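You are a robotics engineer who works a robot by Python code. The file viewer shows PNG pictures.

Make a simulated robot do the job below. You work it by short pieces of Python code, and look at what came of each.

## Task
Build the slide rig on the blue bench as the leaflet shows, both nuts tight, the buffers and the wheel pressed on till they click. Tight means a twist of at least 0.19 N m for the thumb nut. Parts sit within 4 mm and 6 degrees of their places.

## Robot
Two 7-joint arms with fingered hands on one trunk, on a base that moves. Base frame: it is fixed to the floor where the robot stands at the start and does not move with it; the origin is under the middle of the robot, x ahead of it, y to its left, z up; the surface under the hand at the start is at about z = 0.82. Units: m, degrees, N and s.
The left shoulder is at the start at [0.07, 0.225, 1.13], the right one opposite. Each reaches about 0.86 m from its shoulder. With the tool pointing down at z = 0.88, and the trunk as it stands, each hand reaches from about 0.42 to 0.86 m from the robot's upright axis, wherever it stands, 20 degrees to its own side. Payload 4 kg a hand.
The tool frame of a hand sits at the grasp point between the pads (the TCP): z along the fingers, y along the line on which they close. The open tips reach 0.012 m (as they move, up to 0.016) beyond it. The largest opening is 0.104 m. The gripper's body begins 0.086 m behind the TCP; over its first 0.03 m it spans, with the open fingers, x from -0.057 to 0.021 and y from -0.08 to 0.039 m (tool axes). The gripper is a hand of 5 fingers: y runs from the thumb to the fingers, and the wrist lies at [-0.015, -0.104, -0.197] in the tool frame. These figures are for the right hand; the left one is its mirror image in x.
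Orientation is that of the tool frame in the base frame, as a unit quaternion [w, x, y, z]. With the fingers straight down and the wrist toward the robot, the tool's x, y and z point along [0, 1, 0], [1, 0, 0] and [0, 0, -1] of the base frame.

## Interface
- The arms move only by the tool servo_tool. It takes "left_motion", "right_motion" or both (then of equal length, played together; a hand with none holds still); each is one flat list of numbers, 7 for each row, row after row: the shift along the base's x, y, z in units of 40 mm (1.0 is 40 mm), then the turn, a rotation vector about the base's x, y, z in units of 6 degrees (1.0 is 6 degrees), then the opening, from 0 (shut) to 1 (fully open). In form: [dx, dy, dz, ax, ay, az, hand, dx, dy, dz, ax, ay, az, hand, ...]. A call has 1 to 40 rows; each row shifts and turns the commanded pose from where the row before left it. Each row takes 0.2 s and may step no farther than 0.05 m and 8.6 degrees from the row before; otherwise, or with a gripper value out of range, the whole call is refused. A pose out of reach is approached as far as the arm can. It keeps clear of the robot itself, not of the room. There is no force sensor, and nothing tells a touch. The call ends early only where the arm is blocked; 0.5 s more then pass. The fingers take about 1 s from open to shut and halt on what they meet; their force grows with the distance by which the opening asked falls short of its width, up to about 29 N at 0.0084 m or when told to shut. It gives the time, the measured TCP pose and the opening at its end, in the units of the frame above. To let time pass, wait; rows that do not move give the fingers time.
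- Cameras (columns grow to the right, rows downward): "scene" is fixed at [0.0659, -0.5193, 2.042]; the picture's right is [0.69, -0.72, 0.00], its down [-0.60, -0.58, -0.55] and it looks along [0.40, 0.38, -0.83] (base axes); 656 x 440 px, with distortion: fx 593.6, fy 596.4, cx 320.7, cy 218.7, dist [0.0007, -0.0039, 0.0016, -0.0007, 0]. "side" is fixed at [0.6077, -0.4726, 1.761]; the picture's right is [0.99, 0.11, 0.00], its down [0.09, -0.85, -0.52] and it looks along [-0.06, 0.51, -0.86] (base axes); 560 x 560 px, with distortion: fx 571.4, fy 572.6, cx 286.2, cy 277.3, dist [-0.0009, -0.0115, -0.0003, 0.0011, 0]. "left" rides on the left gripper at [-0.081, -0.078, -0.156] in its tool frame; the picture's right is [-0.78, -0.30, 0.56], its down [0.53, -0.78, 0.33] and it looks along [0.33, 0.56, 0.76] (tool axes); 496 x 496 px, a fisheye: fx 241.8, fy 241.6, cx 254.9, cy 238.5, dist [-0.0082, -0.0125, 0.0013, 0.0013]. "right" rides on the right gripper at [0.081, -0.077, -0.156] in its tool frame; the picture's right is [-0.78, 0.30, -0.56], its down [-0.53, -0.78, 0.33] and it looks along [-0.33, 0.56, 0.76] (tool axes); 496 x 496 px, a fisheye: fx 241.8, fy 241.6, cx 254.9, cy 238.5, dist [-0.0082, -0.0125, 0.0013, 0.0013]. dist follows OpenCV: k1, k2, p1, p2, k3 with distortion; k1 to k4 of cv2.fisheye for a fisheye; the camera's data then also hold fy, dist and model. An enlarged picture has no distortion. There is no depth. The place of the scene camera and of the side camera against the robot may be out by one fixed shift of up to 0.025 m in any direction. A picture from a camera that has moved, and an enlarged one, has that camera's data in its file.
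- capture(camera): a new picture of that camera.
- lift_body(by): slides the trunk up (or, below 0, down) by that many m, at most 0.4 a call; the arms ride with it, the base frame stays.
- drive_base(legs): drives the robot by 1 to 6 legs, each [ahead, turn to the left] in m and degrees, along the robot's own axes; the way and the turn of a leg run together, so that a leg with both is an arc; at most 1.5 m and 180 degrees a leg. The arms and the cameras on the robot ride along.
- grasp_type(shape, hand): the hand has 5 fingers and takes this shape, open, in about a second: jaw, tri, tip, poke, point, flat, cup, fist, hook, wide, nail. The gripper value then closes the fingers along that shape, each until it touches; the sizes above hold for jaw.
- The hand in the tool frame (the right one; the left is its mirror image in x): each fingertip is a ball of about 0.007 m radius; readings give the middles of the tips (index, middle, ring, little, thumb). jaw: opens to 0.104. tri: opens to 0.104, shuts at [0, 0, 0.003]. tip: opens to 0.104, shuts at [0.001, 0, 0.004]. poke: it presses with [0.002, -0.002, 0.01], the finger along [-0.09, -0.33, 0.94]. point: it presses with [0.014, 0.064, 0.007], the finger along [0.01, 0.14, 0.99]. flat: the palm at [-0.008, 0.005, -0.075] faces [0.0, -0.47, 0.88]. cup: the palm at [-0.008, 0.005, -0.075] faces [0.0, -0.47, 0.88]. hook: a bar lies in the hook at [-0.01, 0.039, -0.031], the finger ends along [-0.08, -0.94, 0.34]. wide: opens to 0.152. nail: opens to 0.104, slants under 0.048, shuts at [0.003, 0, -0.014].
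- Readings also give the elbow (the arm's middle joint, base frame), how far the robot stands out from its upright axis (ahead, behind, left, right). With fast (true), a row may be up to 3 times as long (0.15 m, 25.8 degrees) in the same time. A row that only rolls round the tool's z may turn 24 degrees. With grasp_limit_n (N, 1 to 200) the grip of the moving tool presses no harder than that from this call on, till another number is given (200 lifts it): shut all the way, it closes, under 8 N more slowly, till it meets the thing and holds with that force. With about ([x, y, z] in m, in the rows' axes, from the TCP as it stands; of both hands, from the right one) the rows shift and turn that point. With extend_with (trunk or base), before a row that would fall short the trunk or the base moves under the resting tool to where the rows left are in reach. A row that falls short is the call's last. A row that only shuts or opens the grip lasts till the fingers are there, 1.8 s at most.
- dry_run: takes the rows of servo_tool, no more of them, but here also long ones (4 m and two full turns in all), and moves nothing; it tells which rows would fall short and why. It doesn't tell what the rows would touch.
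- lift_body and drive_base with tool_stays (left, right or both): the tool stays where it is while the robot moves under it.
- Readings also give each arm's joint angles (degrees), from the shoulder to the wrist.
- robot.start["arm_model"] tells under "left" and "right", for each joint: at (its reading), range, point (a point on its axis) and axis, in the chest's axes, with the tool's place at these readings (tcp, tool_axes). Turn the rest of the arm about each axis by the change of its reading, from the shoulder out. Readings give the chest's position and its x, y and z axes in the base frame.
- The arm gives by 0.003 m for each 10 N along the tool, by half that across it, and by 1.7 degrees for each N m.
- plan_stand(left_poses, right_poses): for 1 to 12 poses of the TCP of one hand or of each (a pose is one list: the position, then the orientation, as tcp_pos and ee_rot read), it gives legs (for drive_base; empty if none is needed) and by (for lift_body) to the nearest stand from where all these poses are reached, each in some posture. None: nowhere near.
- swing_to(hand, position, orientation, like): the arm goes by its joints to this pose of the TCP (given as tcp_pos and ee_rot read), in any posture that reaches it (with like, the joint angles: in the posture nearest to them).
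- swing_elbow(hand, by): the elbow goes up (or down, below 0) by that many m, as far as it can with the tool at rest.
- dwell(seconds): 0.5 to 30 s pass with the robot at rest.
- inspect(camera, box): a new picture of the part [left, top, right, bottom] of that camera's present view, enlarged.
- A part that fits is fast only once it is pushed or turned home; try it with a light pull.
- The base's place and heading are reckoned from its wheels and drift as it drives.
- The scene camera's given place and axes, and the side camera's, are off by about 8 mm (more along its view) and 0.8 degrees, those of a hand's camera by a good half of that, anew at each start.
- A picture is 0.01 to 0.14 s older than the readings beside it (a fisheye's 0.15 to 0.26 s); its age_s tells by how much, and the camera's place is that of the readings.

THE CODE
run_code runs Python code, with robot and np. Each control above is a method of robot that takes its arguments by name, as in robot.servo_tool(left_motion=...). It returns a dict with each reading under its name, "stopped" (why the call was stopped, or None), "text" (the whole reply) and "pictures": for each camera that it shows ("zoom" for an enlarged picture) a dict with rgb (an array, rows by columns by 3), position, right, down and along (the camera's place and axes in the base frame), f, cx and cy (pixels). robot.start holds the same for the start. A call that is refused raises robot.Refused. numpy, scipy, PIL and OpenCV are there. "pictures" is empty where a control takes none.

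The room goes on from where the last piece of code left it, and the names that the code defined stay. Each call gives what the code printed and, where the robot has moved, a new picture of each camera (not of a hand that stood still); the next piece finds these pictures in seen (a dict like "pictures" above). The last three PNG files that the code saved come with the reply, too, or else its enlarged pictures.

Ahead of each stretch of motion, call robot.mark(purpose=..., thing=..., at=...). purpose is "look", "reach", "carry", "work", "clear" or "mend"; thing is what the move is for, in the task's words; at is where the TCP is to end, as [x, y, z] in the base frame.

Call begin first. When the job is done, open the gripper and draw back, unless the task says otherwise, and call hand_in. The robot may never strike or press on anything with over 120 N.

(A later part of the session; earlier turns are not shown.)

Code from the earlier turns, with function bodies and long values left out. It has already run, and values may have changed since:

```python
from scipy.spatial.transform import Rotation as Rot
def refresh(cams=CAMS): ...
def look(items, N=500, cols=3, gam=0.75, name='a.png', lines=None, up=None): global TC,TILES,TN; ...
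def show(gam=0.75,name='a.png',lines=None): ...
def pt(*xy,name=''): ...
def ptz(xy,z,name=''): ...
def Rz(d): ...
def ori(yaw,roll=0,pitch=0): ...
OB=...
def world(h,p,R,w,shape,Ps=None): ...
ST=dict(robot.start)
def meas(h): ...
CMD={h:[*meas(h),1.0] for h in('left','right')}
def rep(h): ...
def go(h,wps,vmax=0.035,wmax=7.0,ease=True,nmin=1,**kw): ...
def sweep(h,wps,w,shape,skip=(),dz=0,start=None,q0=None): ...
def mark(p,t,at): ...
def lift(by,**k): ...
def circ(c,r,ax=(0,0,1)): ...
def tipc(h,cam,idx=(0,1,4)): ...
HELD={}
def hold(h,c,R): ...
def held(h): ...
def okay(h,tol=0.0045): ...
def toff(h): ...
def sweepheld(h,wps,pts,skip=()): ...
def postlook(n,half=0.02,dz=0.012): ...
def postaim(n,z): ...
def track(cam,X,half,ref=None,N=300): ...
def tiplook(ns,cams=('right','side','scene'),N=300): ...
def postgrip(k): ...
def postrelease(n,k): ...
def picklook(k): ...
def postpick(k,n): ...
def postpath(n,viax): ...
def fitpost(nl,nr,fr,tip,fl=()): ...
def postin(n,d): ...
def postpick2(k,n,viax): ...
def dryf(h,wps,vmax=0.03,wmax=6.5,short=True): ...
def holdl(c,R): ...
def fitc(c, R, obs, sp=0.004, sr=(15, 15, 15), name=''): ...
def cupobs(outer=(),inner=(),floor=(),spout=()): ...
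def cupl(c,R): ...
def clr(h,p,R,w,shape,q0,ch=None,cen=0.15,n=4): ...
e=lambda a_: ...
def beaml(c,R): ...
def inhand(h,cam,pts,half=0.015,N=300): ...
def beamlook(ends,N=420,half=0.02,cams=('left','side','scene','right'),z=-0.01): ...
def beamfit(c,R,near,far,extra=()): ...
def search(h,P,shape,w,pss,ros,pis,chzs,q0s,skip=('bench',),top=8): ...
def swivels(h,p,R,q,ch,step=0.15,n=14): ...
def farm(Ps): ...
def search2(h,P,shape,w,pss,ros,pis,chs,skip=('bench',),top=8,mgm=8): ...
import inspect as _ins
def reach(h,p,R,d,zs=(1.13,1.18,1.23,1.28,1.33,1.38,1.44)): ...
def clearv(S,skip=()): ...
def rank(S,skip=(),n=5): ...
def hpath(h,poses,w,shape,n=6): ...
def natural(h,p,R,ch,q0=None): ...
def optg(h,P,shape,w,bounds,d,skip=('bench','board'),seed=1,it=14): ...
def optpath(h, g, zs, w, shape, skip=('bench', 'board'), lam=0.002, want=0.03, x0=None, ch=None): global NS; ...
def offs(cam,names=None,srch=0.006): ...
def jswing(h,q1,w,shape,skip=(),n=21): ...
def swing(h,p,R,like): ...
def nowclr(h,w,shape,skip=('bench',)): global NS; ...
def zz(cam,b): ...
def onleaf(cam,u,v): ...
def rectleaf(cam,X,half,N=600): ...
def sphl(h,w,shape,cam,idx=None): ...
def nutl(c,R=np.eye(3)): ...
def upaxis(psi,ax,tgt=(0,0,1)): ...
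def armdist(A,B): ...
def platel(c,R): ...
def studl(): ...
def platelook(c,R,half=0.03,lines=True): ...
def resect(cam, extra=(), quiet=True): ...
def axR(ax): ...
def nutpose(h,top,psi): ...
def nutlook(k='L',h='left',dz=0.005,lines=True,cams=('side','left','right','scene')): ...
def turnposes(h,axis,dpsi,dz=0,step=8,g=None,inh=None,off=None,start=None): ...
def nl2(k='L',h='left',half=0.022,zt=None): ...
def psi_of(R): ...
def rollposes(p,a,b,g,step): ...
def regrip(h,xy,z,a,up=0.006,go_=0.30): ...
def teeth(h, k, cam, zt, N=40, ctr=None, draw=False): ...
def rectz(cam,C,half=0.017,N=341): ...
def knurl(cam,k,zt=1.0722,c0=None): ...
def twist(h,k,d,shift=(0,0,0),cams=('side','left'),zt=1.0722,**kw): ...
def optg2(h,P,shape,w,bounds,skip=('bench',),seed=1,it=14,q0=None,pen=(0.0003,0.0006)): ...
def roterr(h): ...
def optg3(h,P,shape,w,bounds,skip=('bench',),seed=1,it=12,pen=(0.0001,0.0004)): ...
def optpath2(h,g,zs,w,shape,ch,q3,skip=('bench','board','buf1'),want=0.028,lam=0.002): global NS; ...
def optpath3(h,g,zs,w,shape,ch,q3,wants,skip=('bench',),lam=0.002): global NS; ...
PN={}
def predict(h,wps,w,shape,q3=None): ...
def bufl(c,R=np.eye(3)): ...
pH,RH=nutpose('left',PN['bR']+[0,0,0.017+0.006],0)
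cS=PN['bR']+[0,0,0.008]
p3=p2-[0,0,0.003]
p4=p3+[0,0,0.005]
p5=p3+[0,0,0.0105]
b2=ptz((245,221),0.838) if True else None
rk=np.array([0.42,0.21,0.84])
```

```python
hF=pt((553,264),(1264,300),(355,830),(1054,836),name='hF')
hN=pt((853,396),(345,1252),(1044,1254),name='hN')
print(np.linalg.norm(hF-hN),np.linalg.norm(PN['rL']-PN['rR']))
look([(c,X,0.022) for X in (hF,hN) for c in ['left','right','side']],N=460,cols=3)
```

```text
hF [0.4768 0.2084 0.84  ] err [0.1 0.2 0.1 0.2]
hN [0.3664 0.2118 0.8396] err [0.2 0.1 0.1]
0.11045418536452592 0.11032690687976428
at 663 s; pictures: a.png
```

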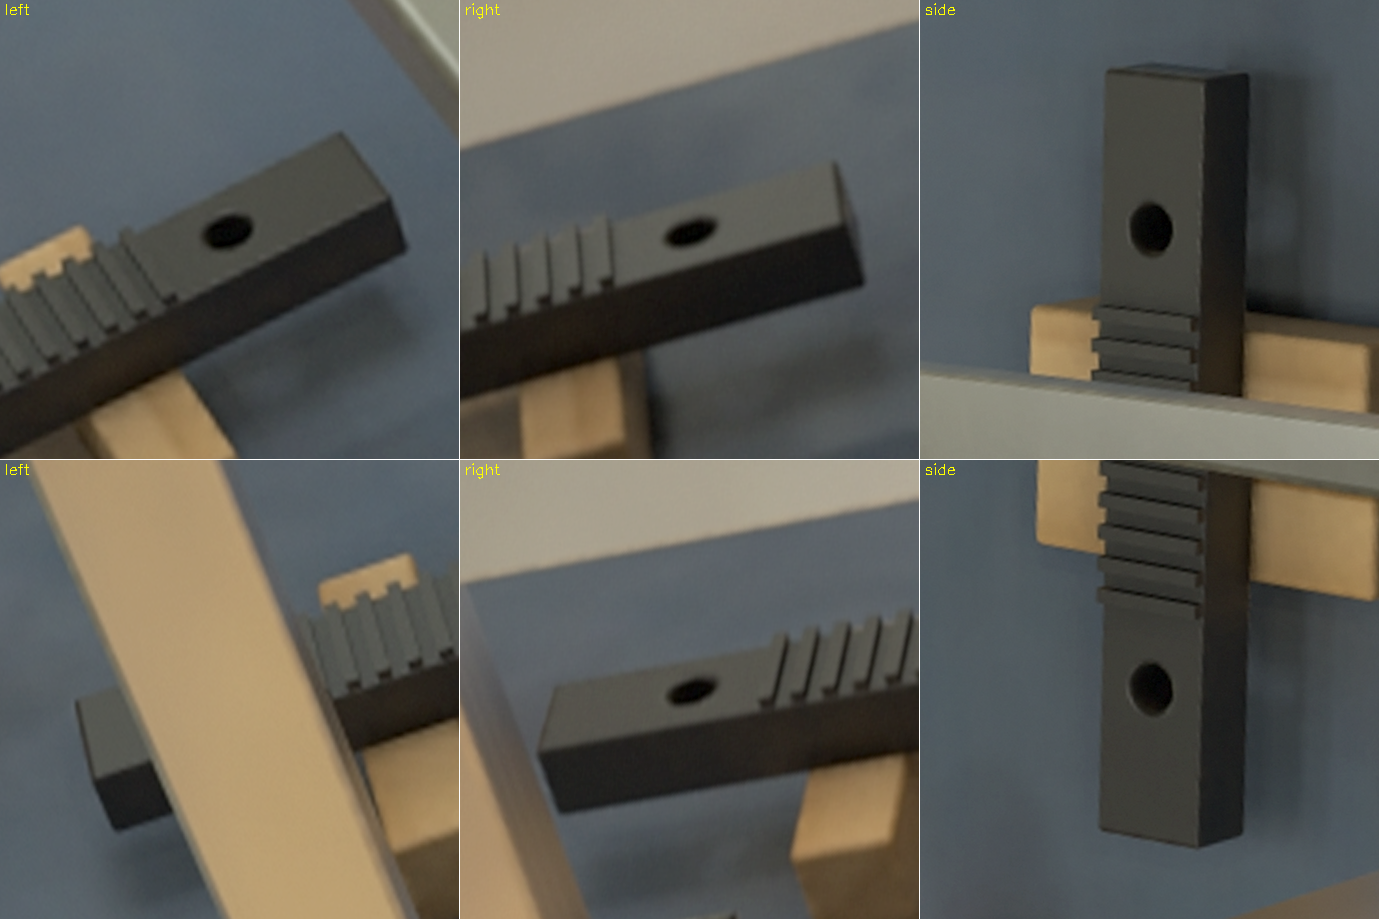

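```python
a=pt((342,131),(835,161),(1107,70),name='far-left top')
b=pt((389,195),(842,223),(1206,80),name='far-right top')
c=pt((407,249),(863,285),(1248,73),name='far-right bot')
d=pt((76,700),(554,686),(1101,830),name='near-left top')
e=pt((95,780),(538,752),(1199,848),name='near-right top')
f=pt((116,830),(560,812),(1242,833),name='near-right bot')
print(np.linalg.norm(a-b),np.linalg.norm(b-c),np.linalg.norm(a-d),np.linalg.norm(d-e))
for k in ['plrest','beamL','psNL','sNL','board','bench','top','nutL']: print(k,OB[k][0],OB[k][1])
```

```text
far-left top [0.4918 0.2138 0.8396] err [0.1 0.  0.1]
far-right top [0.4914 0.2023 0.8396] err [0.2 0.1 0.2]
far-right bot [0.4914 0.2026 0.8321] err [0.1 0.1 0.2]
near-left top [0.3519 0.2176 0.8396] err [0.2 0.1 0.1]
near-right top [0.3517 0.2062 0.8393] err [0.1 0.1 0.1]
near-right bot [0.3517 0.2063 0.8322] err [0.2 0.1 0.1]
0.011570030921671786 0.007506579892766838 0.13989923253653924 0.011439018908100973
plrest [ 0.665 -0.265  0.827] [0.1   0.04  0.007]
beamL [0.4796 0.1076 1.047 ] [0.118  0.01   0.0065]
psNL [0.3735 0.1104 0.947 ] [0.007 0.007 0.108]
sNL [0.3728 0.1114 0.853 ] [0.015 0.015 0.014]
board [ 0.476 -0.003  0.83 ] [0.141 0.151 0.009]
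bench [0.59  0.    0.801] [0.3  0.9  0.02]
top [ 0.4671 -0.0044  1.0556] [0.132  0.027  0.0025]
nutL [0.4796 0.1076 1.0661] [0.012 0.012 0.009]
at 663 s; pictures: none, as the robot has not moved
```

```python
RK=np.array([0.4216,0.2101,0.8397]);RKy=np.degrees(np.arctan2(hF[1]-hN[1],hF[0]-hN[0]));print(RKy)
OB['rack']=(np.array([0.4216,0.206,0.831]),np.array([0.071,0.018,0.010]),Rz(RKy))
OB['wheel']=(np.array([0.540,0.203,0.831]),np.array([0.024,0.024,0.011]),np.eye(3))
OB['bufR']=(PN['bR']+[0,0,-0.0005],np.array([0.008,0.008,0.0085]),np.eye(3))
b2=np.array([0.3264,0.2417,0.838])
P=b2-[0,0,0.006]
for s in (1,2): optg3('left',P,'tip',0.034,[(-120,10),(-20,20),(-20,20),(1.30,1.44)],seed=s)
for psi in (-100,-80,-60,-40,-20,0):
    R=ori(psi);print(psi,reach('left',P+[0,0,0.0035],R,0.1107),rank(world('left',P+[0,0,0.0035],R,0.034,'tip'),('bench',),2))
R=ori(-90+RKy);P2=RK-[0,0,0.002]
print('rack',reach('left',P2+[0,0,0.0035],R,0.1107),rank(world('left',P2+[0,0,0.0035],R,0.03,'tri'),('bench','rack'),3))
```

```text
-1.7520408685081492
left [-117.8    11.07   -0.01    1.34] 32 [(32, 'rack', 0), (58, 'board', 8), (67, 'sNL', 8), (76, 'psNL', 8)] [ -17.   65.  -34.  116.   84.  -50. -104.] 28 [(169, 'bench', 0), (183, 'rack', 0)]
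left [-117.71   10.55   -0.01    1.39] 32 [(32, 'rack', 0), (58, 'board', 8), (67, 'sNL', 8), (75, 'psNL', 8)] [ -11.   61.  -43.  107.   85.  -47. -109.] 37 [(169, 'bench', 0), (182, 'beamL', 0)]
-100 [-1, 4, 11, 18, 26, 36, 48] [(24, 'rack', 1), (56, 'board', 2)]
-80 [-1, 0, 7, 15, 23, 33, 46] [(15, 'rack', 1), (51, 'board', 2)]
-60 [-1, -1, 3, 11, 20, 30, 43] [(5, 'rack', 1), (53, 'board', 2)]
-40 [-1, -1, -1, 8, 17, 27, 40] [(-1, 'rack', 1), (60, 'board', 1)]
-20 [-1, -1, -1, 5, 14, 25, 38] [(-3, 'rack', 1), (68, 'board', 1)]
0 [-1, -1, -1, 3, 13, 23, 36] [(4, 'rack', 1), (77, 'board', 1)]
rack [10, 14, 20, 26, 34, 43, 55] [(27, 'board', 5), (45, 'sNL', 2), (54, 'wheel', 11)]
at 663 s; pictures: none, as the robot has not moved
```

```python
Rg=ori(-97);pg=b2+[0,0,-0.006+0.0036]
p0=CMD['left'][0]
wps=[(p0+[0,0,0.035],RH,0.3),(np.array([0.44,0.02,1.14]),ori(-15),0.3),(np.array([0.38,0.17,1.12]),ori(-55),0.3),(np.array([0.335,0.24,1.02]),ori(-90),0.3),(pg+[0,0,0.08],Rg,0.3),(pg+[0,0,0.025],Rg,0.3)]
sweep('left',wps[:],0.031,'tip',skip=('bench','bufR','rail','top','nutR'))
sweep('left',wps[1:],0.031,'tip',skip=('bench',),start=wps[0])
predict('left',wps,0.03,'tip')
dryf('left',wps)
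```

```text
sweep left clear (0.0279, 'rack', 0, 20) margin 0 err 0.1992 q [ 19.  76. -77. 120.  88. -31. -74.]
sweep left clear (0.0279, 'rack', 0, 18) margin 0 err 0.2001 q [ 20.  76. -78. 120.  88. -31. -74.]
[ 0.474 -0.087  1.111] [  87.   -9.  -96.  111.   57. -115.  110.] [(197, 'nutL', 7), (198, 'studL', 8)]
[0.44 0.02 1.14] [  73.   22.  -80.  144.   46. -112.   94.] [(192, 'nutL', 6), (197, 'studL', 6)]
[0.38 0.17 1.12] [ 32.  93. -44. 144.  70. -48.  17.] [(276, 'nutL', 0), (279, 'top', 0)]
[0.335 0.24  1.02 ] [ 17.  97. -57. 143.  97. -35. -60.] [(236, 'beamL', 0), (237, 'psNL', 0)]
[0.326 0.242 0.916] [ 11.  82. -63. 129.  88. -36. -70.] [(189, 'beamL', 0), (192, 'psNL', 0)]
[0.326 0.242 0.861] [  9.  75. -65. 120.  86. -34. -75.] [(181, 'beamL', 0), (184, 'psNL', 0)]
24 left hand would fall short: row 6, 7, 8, 9, 10, 11, 12, 13, 14, 15, 16, 17, 18 (row 6: joint 4 at its end (1 is at the shoulder); short by 0.014 m and 2.0 degrees; another posture of the arm reaches the last pose; with extend_with the robot looks for a place f
at 663 s; pictures: scene, side
```

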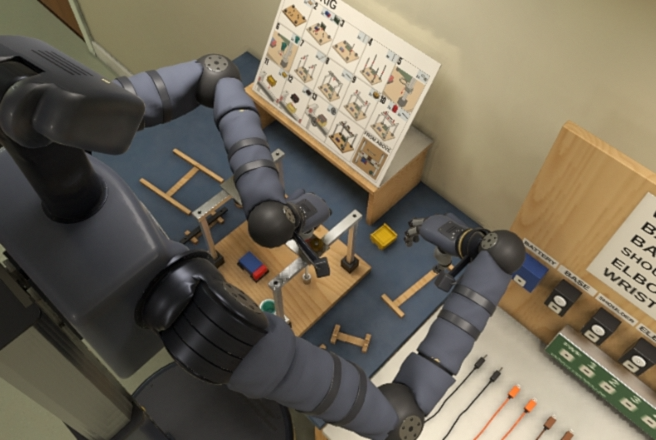

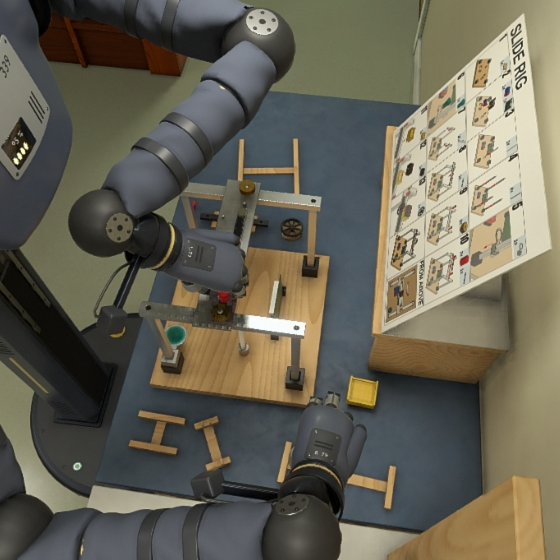

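```python
for psi in (-30,-15,0,15,30): print(psi,reach('left',PN['bL']+[0,0,0.005],ori(psi),0.1107),reach('left',PN['bL']+[0,0,0.035],ori(psi),0.1107))
RKP=(PN['rL']+PN['rR'])/2
print('rack place',reach('left',RKP+[0,0,0.005],ori(-1.4),0.1107),reach('left',RKP+[0,0,0.035],ori(-1.4),0.1107))
print('right watch',reach('right',CMD['right'][0],CMD['right'][1],0.1107))
print(ST['trunk travel left (down, up)'])
st=(p0+[0,0,0.085],RH,0.3)
wps=[(np.array([0.49,0.04,1.12]),ori(-25),0.3),(np.array([0.48,0.18,1.10]),ori(-65),0.3),(np.array([0.42,0.245,0.99]),ori(-90),0.3),(pg+[0.01,0,0.07],Rg,0.3),(pg+[0,0,0.025],Rg,0.3)]
sweep('left',wps,0.031,'tip',skip=('bench',),dz=0.085,start=st)
```

```text
-30 [6, 2, -1, -1, 0, 4, 10] [10, 4, 1, -1, -1, 1, 6]
-15 [6, 1, -1, -1, -1, 3, 9] [9, 4, 0, -1, -1, 1, 6]
0 [7, 3, 0, -1, 1, 4, 10] [10, 5, 1, -1, -1, 2, 7]
15 [10, 6, 3, 3, 4, 7, 13] [13, 8, 4, 3, 3, 5, 10]
30 [14, 10, 8, 7, 8, 11, 17] [17, 12, 9, 7, 7, 9, 14]
rack place [12, 9, 6, 6, 7, 10, 16] [15, 11, 7, 6, 6, 8, 13]
right watch [38, 41, 44, 48, 49, 52, 53]
[-0.844, 0.096]
sweep left clear (0.0206, 'nutL', 0, 7) margin 6 err 0.0 q [ 11.  65. -72. 103.  91. -30. -86.]
at 663 s; pictures: none, as the robot has not moved
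```

```python
mark('clear','buffer',p0+[0,0,0.09])
go('left',[(p0-[0,0,0.001],RH,0.3)],nmin=2,quiet=True)
lift(0.09)
rep('left');rep('right')
wps=[(np.array([0.495,0.04,1.135]),ori(-25),0.3),(np.array([0.49,0.18,1.11]),ori(-65),0.3),(np.array([0.425,0.245,0.99]),ori(-90),0.3),(pg+[0.01,0,0.07],Rg,0.3),(pg+[0,0,0.025],Rg,0.3)]
sweep('left',wps,0.031,'tip',skip=('bench',))
dryf('left',wps)
refresh();resect('right');resect('left')
look([('left',PN['bR']+[0,0,0.002],0.03),('right',PN['bR']+[0,0,0.002],0.03),('side',PN['bR']+[0,0,0.002],0.03)],N=450,cols=3,lines=bufl(cS))
```

```text
chest 1.3475 -> 1.4385
t=666.4 left tcp [ 0.4754 -0.0871  1.1639] err mm [ 1.3  0.2 -1.6] rot [0.  0.2 0.2] w 0.029 q [  80   -8  -99  109   50 -115  108] chest z 1.4385
t=666.4 right tcp [ 0.6198 -0.2702  1.1202] err mm [-0.2 -0.2  0.2] rot [ 0.  -0.1 -0. ] w 0.0559 q [ 26  40 -11  89  85 -90 -64] chest z 1.4385
sweep left clear (0.0279, 'rack', 0, 19) margin 7 err 0.0 q [ 10.  64. -71. 102.  92. -30. -88.]
23 every row is in reach
right resect n 14 d [-2.8   0.09 -1.78 -0.09 -0.04 -0.06] rms 0.03
left resect n 11 d [-0.02  2.56 -1.65  0.04  0.07 -0.01] rms 0.04
at 666 s; pictures: scene, right, left, side, a.png
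```

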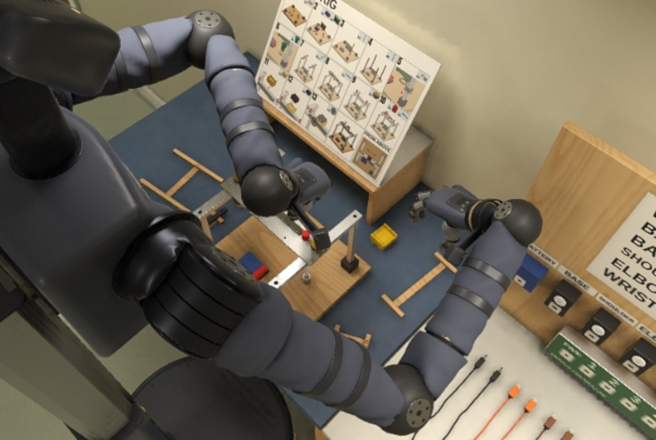

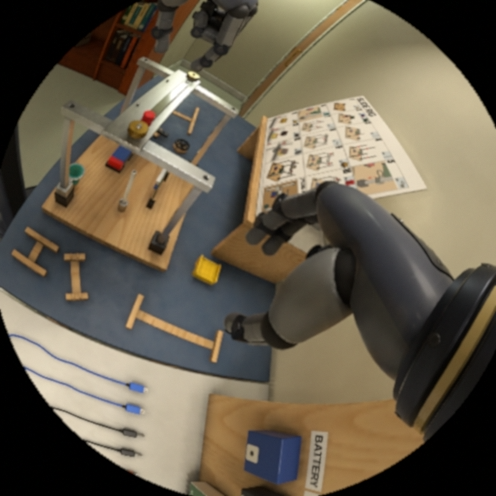

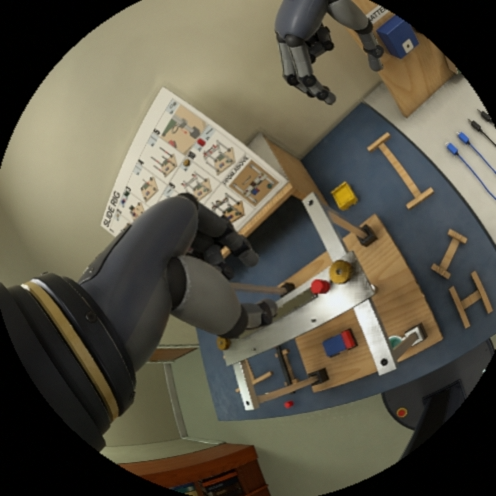

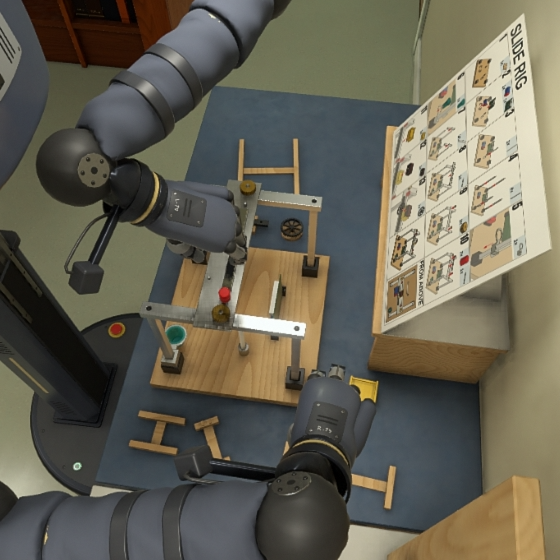

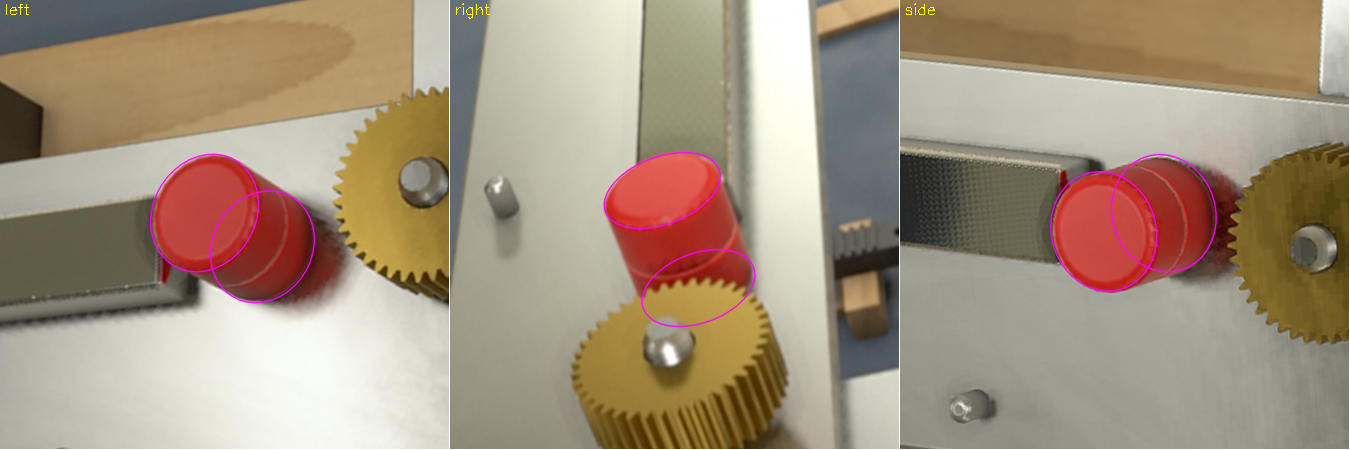

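```python
mark('reach','buffer',pg)
go('left',wps,vmax=0.035,wmax=7)
refresh();resect('left');resect('right')
toff('left');nowclr('left',0.031,'tip')
look([('left',b2+[0,0,0.005],0.04),('side',b2+[0,0,0.005],0.04)],N=600,cols=2,lines=bufl(b2)+tipc('left','left',(0,4)))
```

```text
t=671.2 left tcp [0.328  0.2433 0.8596] err mm [ 1.6  1.6 -1. ] rot [ 0.3 -0.   0.1] w 0.029 q [  45   62 -116  102  113  -14  -96] chest z 1.4404
left resect n 1 d [ 0.66  0.25  0.29 -0.06  0.12  0.02] rms 0.02
right resect n 14 d [-0.9   0.32 -3.12  0.01 -0.03  0.07] rms 0.03
left true-cmd [ 0.9  0.8 -1. ] read-cmd [ 1.6  1.6 -1. ]
hand [(26, 'rack', 0), (65, 'board', 1), (81, 'psNL', 21), (81, 'sNL', 8)] forearm [(181, 'beamL', 0), (184, 'psNL', 0)] elbow [0.2932, 0.5098, 1.3141]
at 671 s; pictures: scene, left, side, a.png
```

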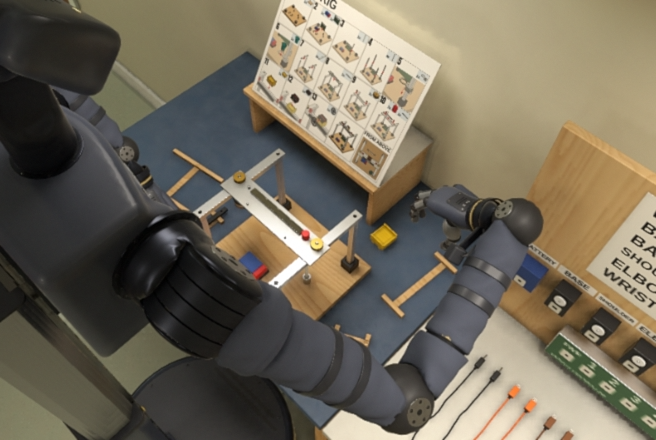

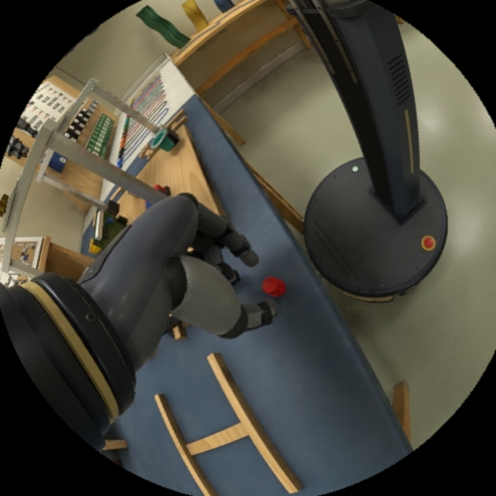

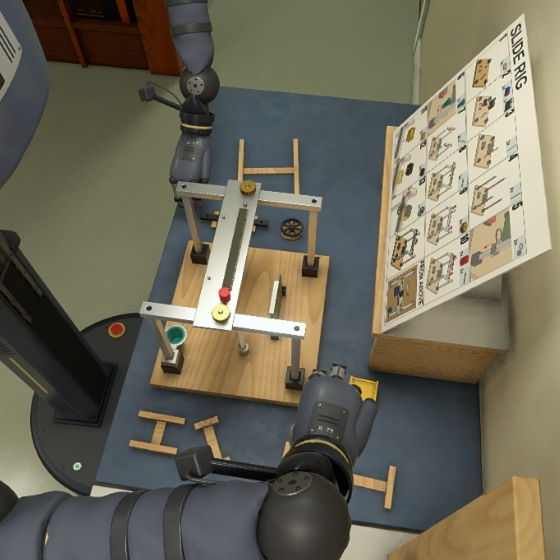

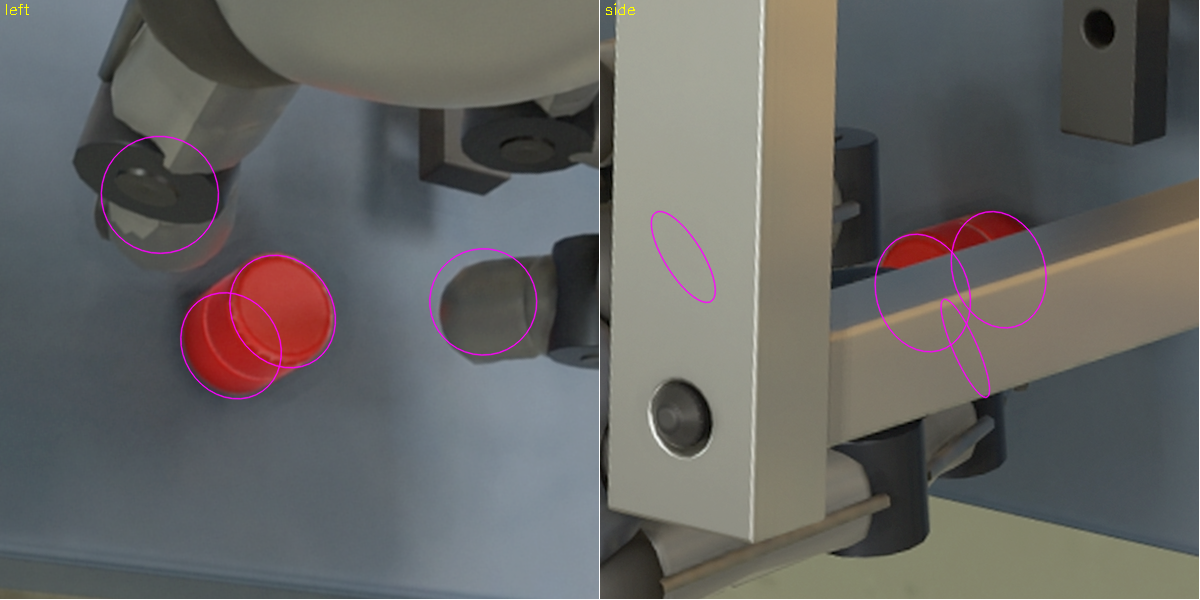

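```python
pg=b2-Rg@np.array([-0.0006,-0.0004,-0.0025])
mark('reach','buffer',pg)
go('left',[(pg,Rg,0.27)],vmax=0.012,nmin=3)
refresh();resect('left')
toff('left')
look([('left',b2+[0,0,-0.004],0.03)],N=700,cols=1,lines=bufl(b2)+tipc('left','left',(0,4)))
p,R=meas('left');print(R.T@(b2-p))
```

```text
t=672.3 left tcp [0.3286 0.2414 0.8344] err mm [ 1.7  0.2 -1.1] rot [ 0.3 -0.   0.1] w 0.0265 q [  39   60 -111   96  116  -15 -102] chest z 1.4404
left resect n 1 d [ 0.03 -0.95 -0.28  0.22 -0.02  0.08] rms 0.02
left true-cmd [ 0.6 -1.2 -0.9] read-cmd [ 1.7  0.2 -1.1]
[-0.0022 -0.0001 -0.0036]
at 672 s; pictures: scene, left, side, a.png
```

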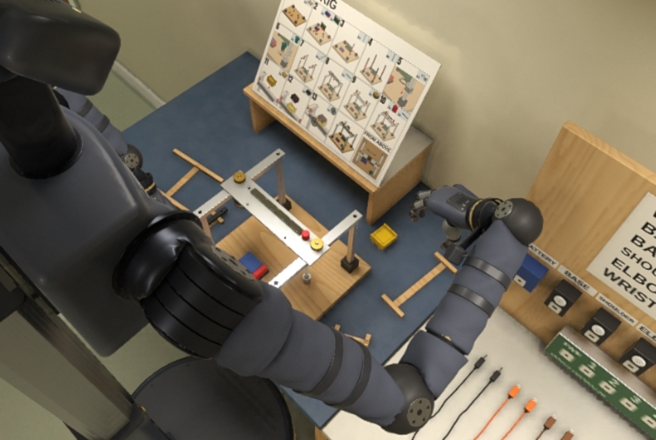

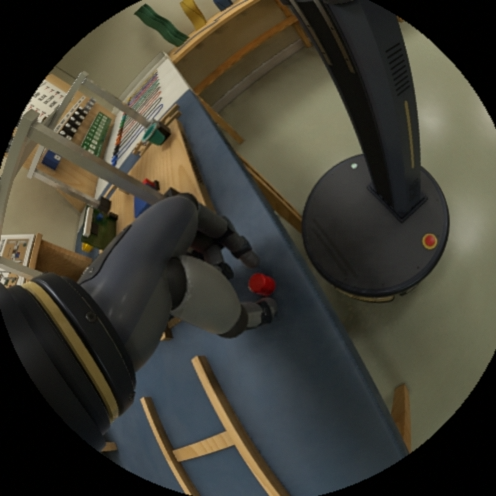

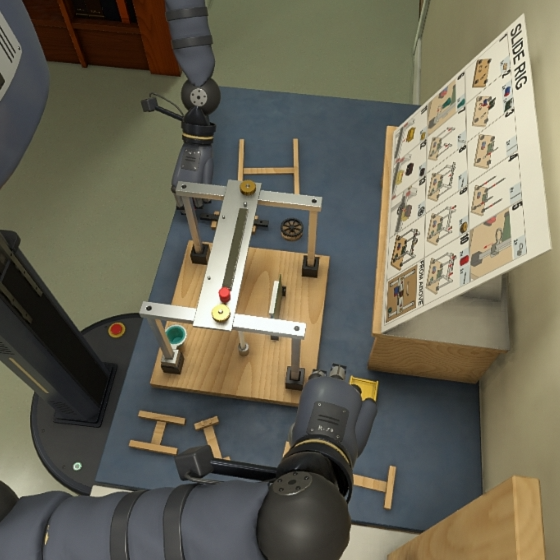

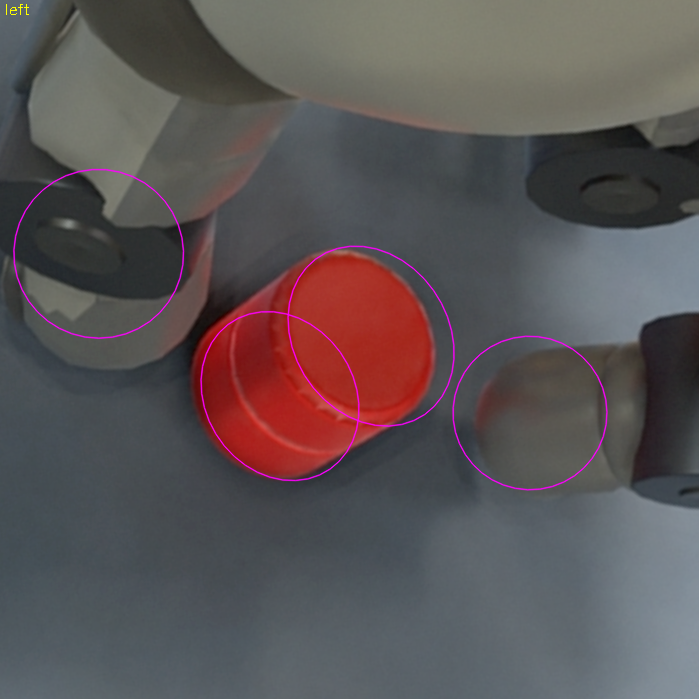

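```python
okay('left')
go('left',[(pg,Rg,0.0)],grasp_limit_n=4)
refresh();resect('left')
look([('left',b2+[0,0,-0.006],0.022)],N=700,cols=1,lines=bufl(b2))
print(ST['left_fingertips'])
```

```text
t=673.6 left tcp [0.3287 0.2409 0.8342] err mm [ 1.8 -0.3 -1.3] rot [ 0.3 -0.1  0.1] w 0.007 q [  39   60 -111   96  116  -15 -102] chest z 1.4404
left resect n 2 d [-0.72 -0.93  0.07  0.07  0.18 -0.02] rms 0.23
[[-0.0008, 0.0115, 0.005], [0.0093, -0.0033, -0.0521], [0.0255, -0.0067, -0.0601], [0.0362, -0.0068, -0.0663], [-0.0006, -0.0154, 0.0036]]
at 674 s; pictures: scene, left, side, a.png
```

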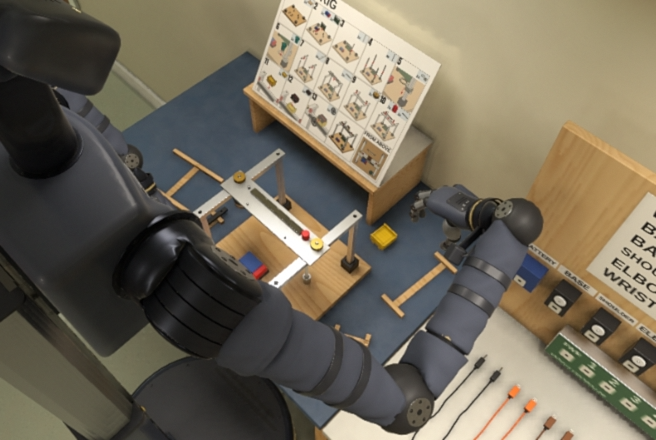

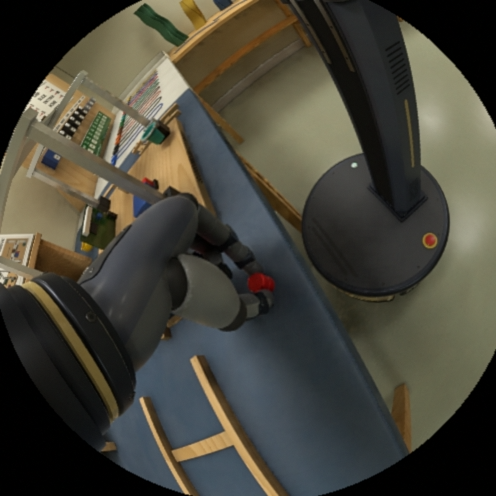

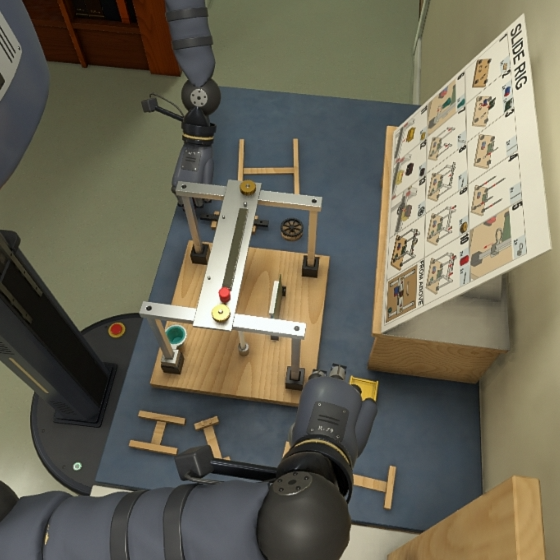

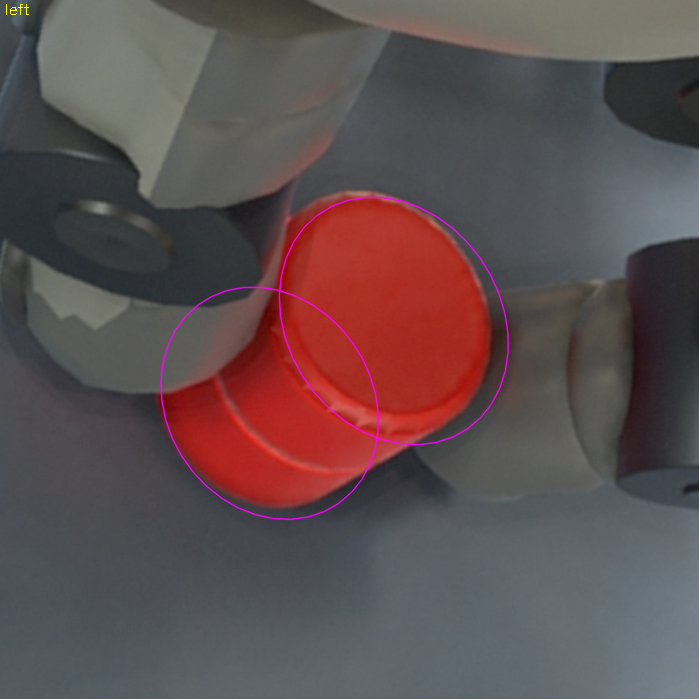

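```python
HELD['left']=(np.array([-0.0007,-0.0018,-0.0036]),Rg.T.copy())
pH,RH=nutpose('left',PN['bL']+[0,0,0.017+0.007],15)
print(pH,rank(world('left',pH-[0,0,0.016],RH,0.012,'tip'),(),4))
wps=[(pg+[0,0,0.04],Rg,0),(np.array([0.36,0.245,0.95]),ori(-90),0),(np.array([0.45,0.23,1.06]),ori(-65),0),(np.array([0.50,0.16,1.125]),ori(-25),0),(pH+[0.008,0.01,0.02],RH,0),(pH,RH,0)]
sweep('left',wps[1:-1],0.012,'tip',skip=('bench',),start=wps[0])
sweepheld('left',wps[:-1],[(0,0,-0.008,0.012)],skip=('bench',))
predict('left',wps,0.012,'tip')
dryf('left',wps)
```

```text
code230:3: RuntimeWarning: invalid value encountered in divide
  R=ori(psi);a=R@ax;v=np.cross(a,tgt);s=np.linalg.norm(v);return Rot.from_rotvec(v/s*np.arctan2(s,a@tgt)).as_matrix()@R
Traceback (most recent call last):
  File "code318", line 4, in <module>
    print(pH,rank(world('left',pH-[0,0,0.016],RH,0.012,'tip'),(),4))
             ~~~~^^^^^^^^^^^^^^^^^^^^^^^^^^^^^^^^^^^^^^^^^^^^^^^^^^
  File "code209", line 7, in rank
    ks,d=clearv(S,skip);m=d.min(1);return [(round(m[i]*1000),ks[i],int(d[i].argmin())%NS) for i in m.argsort()[:n]]
                                            ~~~~~^^^^^^^^^^^
ValueError: cannot convert float NaN to integer
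at 674 s; pictures: none, as the robot has not moved
```

```python
def upaxis(psi,ax,tgt=(0,0,1)):
    R=ori(psi);a=R@ax;v=np.cross(a,tgt);s=np.linalg.norm(v)
    return R if s<1e-8 else Rot.from_rotvec(v/s*np.arctan2(s,a@tgt)).as_matrix()@R
pH,RH=nutpose('left',PN['bL']+[0,0,0.017+0.007],15)
print(pH,rank(world('left',pH-[0,0,0.016],RH,0.012,'tip'),(),4))
wps=[(pg+[0,0,0.04],Rg,0),(np.array([0.36,0.245,0.95]),ori(-90),0),(np.array([0.45,0.23,1.06]),ori(-65),0),(np.array([0.50,0.16,1.125]),ori(-25),0),(pH+[0.008,0.01,0.02],RH,0),(pH,RH,0)]
sweep('left',wps[1:-1],0.012,'tip',skip=('bench',),start=wps[0])
sweepheld('left',wps[:-1],[(0,0,-0.008,0.012)],skip=('bench',))
predict('left',wps,0.012,'tip')
dryf('left',wps)
```

```text
[0.4802 0.0801 1.0871] [(-2, 'rail', 10), (2, 'top', 0), (9, 'nutL', 0), (15, 'beamL', 0)]
sweep left clear (0.0237, 'nutL', 10, 15) margin 3 err 0.0 q [  78.   29. -111.  135.   33. -101.  125.]
held clear (0.0163, 'nutL', 0, 47)
[0.327 0.241 0.876] [  47.   64. -118.  105.  110.  -14.  -93.] [(182, 'beamL', 0), (185, 'psNL', 0)]
[0.36  0.245 0.95 ] [  63.   72. -125.  116.  100.  -17.  -73.] [(206, 'beamL', 0), (206, 'top', 0)]
[0.45 0.23 1.06] [  81.   79. -121.  128.   73.  -24.  -17.] [(241, 'nutL', 0), (243, 'top', 0)]
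[0.5   0.16  1.125] [  75.   64. -103.  140.   30.  -60.   67.] [(230, 'nutL', 0), (235, 'studL', 0)]
[0.488 0.09  1.107] [  62.   32.  -96.  135.   25. -108.  111.] [(197, 'nutL', 2), (201, 'studL', 2)]
[0.48  0.08  1.087] [  60.   30.  -98.  133.   21. -108.  113.] [(181, 'nutL', 2), (185, 'studL', 2)]
24 every row is in reach
at 674 s; pictures: scene, side
```

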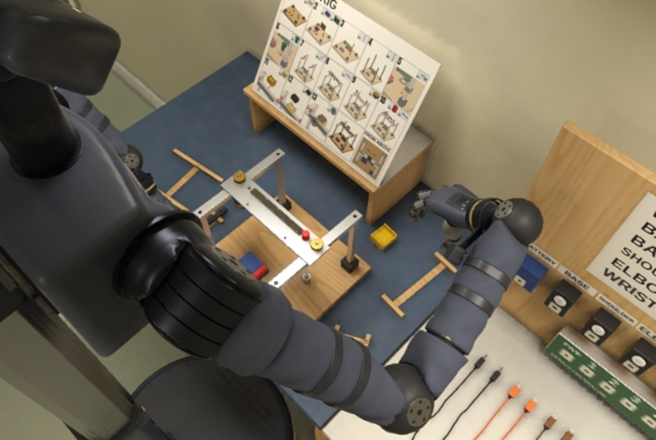

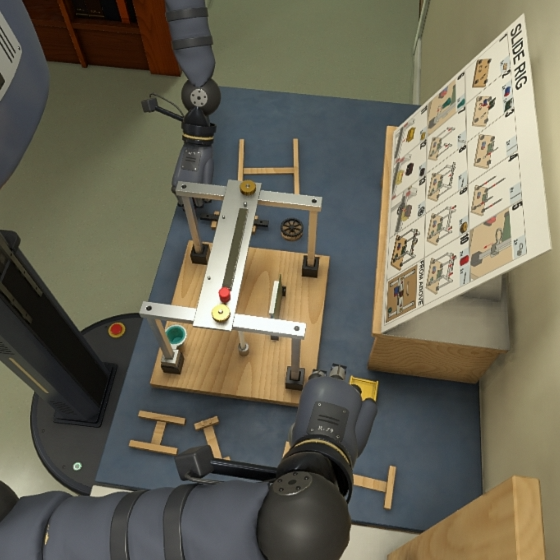

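```python
mark('carry','buffer',pH)
go('left',wps,vmax=0.028,wmax=6.5)
refresh()
for c in ['left','right']: resect(c)
toff('left')
c,R=held('left')
look([('left',PN['bL']+[0,0,0.008],0.025),('right',PN['bL']+[0,0,0.008],0.025),('side',PN['bL']+[0,0,0.008],0.025),('scene',PN['bL']+[0,0,0.008],0.025)],N=600,cols=2,lines=bufl(c,R)+circ(PN['bL'],0.0029))
```

```text
t=679.0 left tcp [0.4826 0.0793 1.0871] err mm [ 2.4 -0.8  0. ] rot [-0.1  0.1 -0.3] w 0.0069 q [  58   30  -96  132   20 -108  111] chest z 1.4401
left resect n 14 d [-2.05  1.26 -2.62 -0.15  0.02  0.03] rms 0.05
right resect n 14 d [-1.12  0.99 -3.36  0.02 -0.02  0.08] rms 0.03
left true-cmd [1.  0.3 1.3] read-cmd [ 2.4 -0.8  0. ]
at 679 s; pictures: scene, left, side, a.png
```

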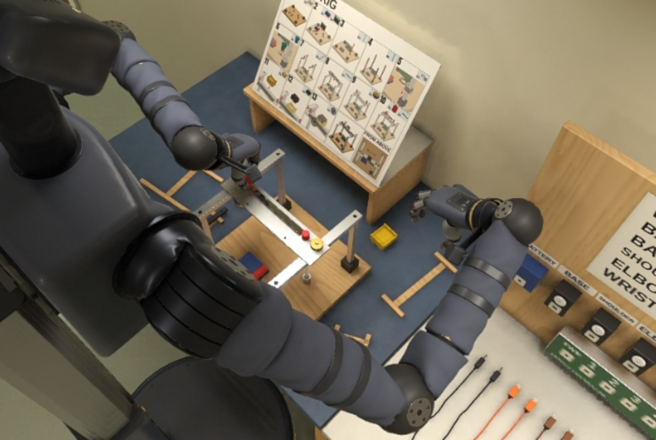

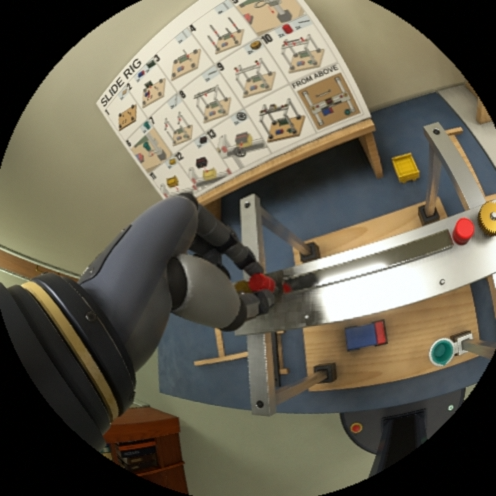

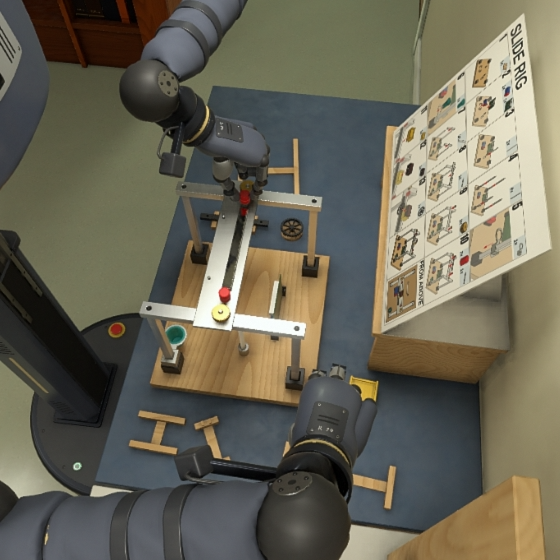

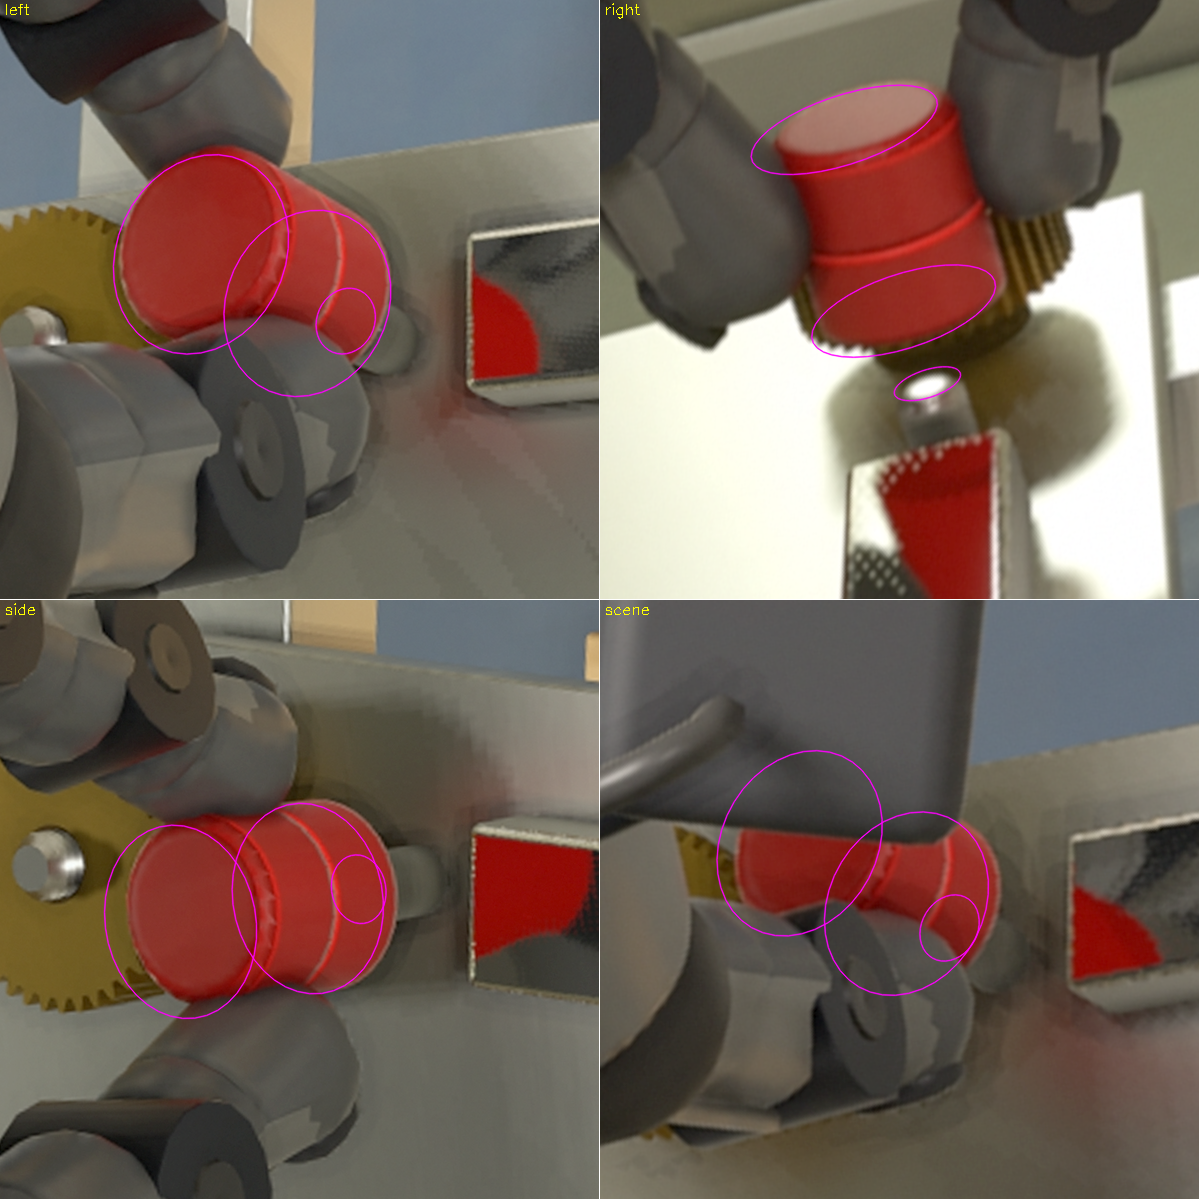

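```python
A=(0,0,0);B=(0,0,-0.017);M=(0,0,-0.0085)
obs=[(xy,A,B,0.0079) for xy in [(778,150),(818,320),(958,110),(1003,275),(230,813),(310,800),(200,1001),(320,992),(260,158),(350,210)]]
obs+=[(xy,'c',M,0.0078) for xy in [(825,262),(900,252),(965,222),(337,900),(300,820),(318,970),(342,260),(328,315),(950,870)]]
obs+=[(xy,'c',(0,0,-0.0165),0.0077) for xy in [(398,890),(390,290),(1000,895)]]+[(xy,'c',(0,0,-0.0005),0.0075) for xy in [(128,910),(118,255),(738,870),(870,88)]]
cf,Rf=fitc(c,R,obs)
print('bottom-pin',((cf-Rf[:,2]*0.017-PN['bL'])*1000).round(1))
show(lines=bufl(cf,Rf)+circ(PN['bL'],0.0029)+circ(PN['bL']-[0,0,0.009],0.0029))
```

```text
fit [0.48   0.078  1.0906] shift [ 1.4 -1.  -0.1] rot [-0.2  3.1 -0. ] sd [0.1 0.2 0.2] [ 1.3  0.7 15. ] res [-0.9 -0.5  0.3  0.5 -0.6 -0.1 -0.   0.3 -0.9 -0.5 -0.2 -0.3 -0.1  0.7  0.5  0.8 -0.7 -0.1  0.8  0.9 -0.5  0.7 -0.4  1.2  0.1  1. ]
bottom-pin [ 0.5 -1.1  7. ]
at 679 s; pictures: a.png
```

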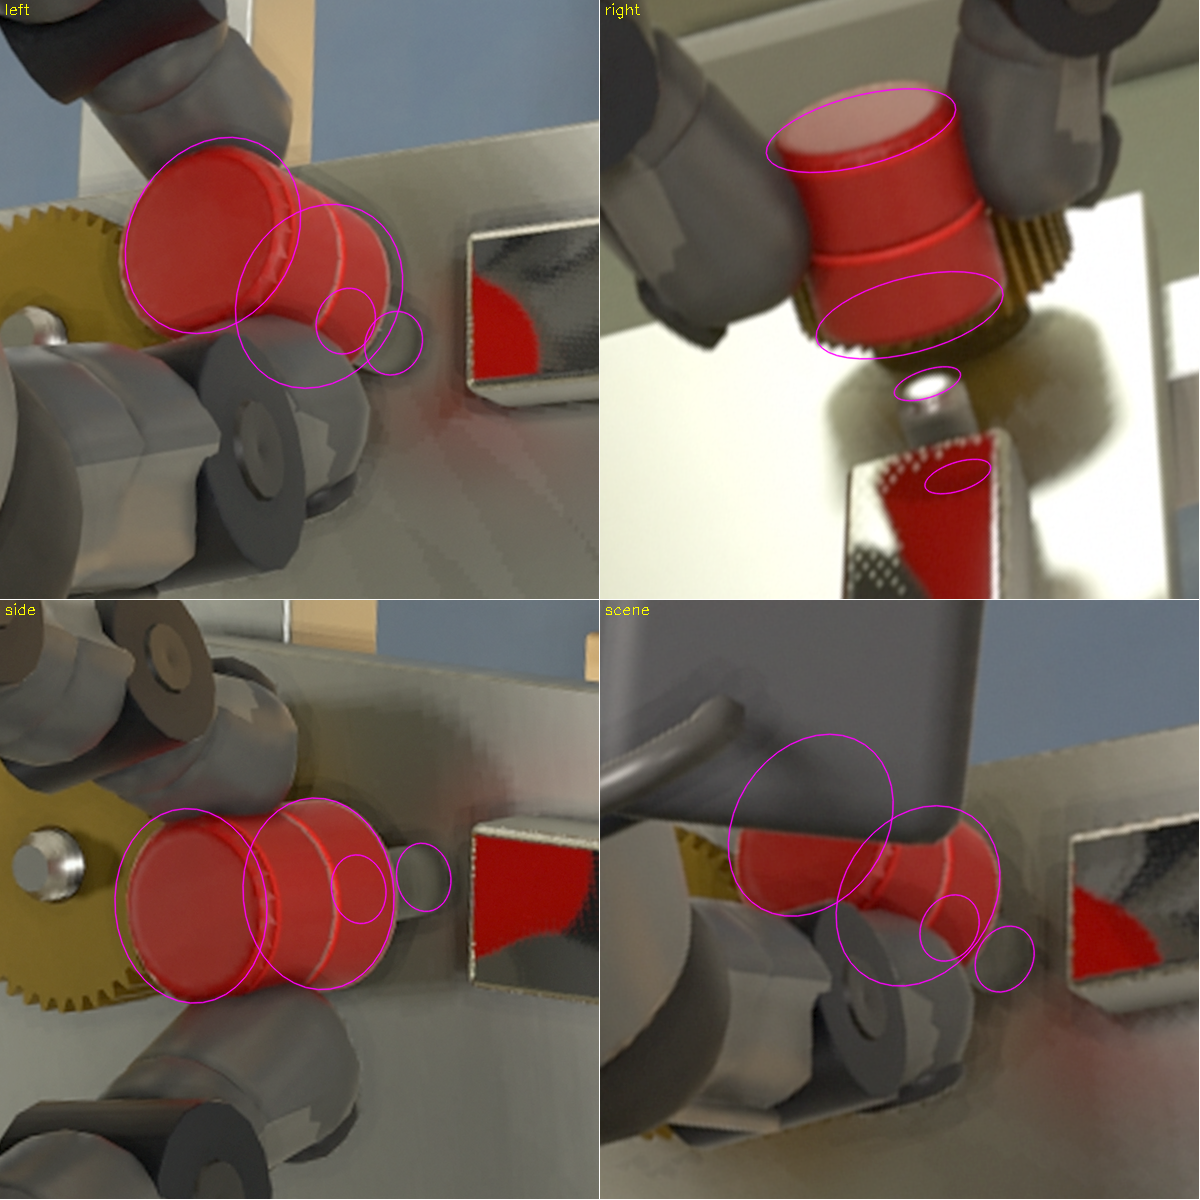

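```python
hold('left',cf+[0,0.0004,0],Rf)
p1,R1=nutpose('left',PN['bL']+[0,0,0.017-0.0045],15)
pa=p1+[0,0,0.007]
print(p1-pH,roterr if False else '')
mark('carry','buffer',p1)
go('left',[(pa,R1,0)],nmin=2,quiet=True)
go('left',[(p1,R1,0)],vmax=0.003,nmin=3)
refresh()
for c_ in ['left','right']: resect(c_)
toff('left')
c,R=held('left')
look([('left',PN['bL']+[0,0,0.004],0.022),('right',PN['bL']+[0,0,0.004],0.022),('side',PN['bL']+[0,0,0.004],0.022)],N=460,cols=3,lines=bufl(c,R)+circ(PN['bL']-[0,0,0.009],0.008))
```

```text
[-0.0012  0.0006 -0.0114] 
t=680.9 left tcp [0.4813 0.0809 1.076 ] err mm [2.4 0.1 0.3] rot [0.1 0.4 0.2] w 0.0069 q [  56   30  -99  132   15 -109  113] chest z 1.4401
left resect n 14 d [-0.19  1.1  -0.85 -0.01  0.03 -0.05] rms 0.04
right resect n 14 d [-1.    0.57 -3.09  0.02 -0.03  0.08] rms 0.03
left true-cmd [ 1.1 -0.2 -0.1] read-cmd [2.4 0.1 0.3]
at 681 s; pictures: scene, left, side, a.png
```

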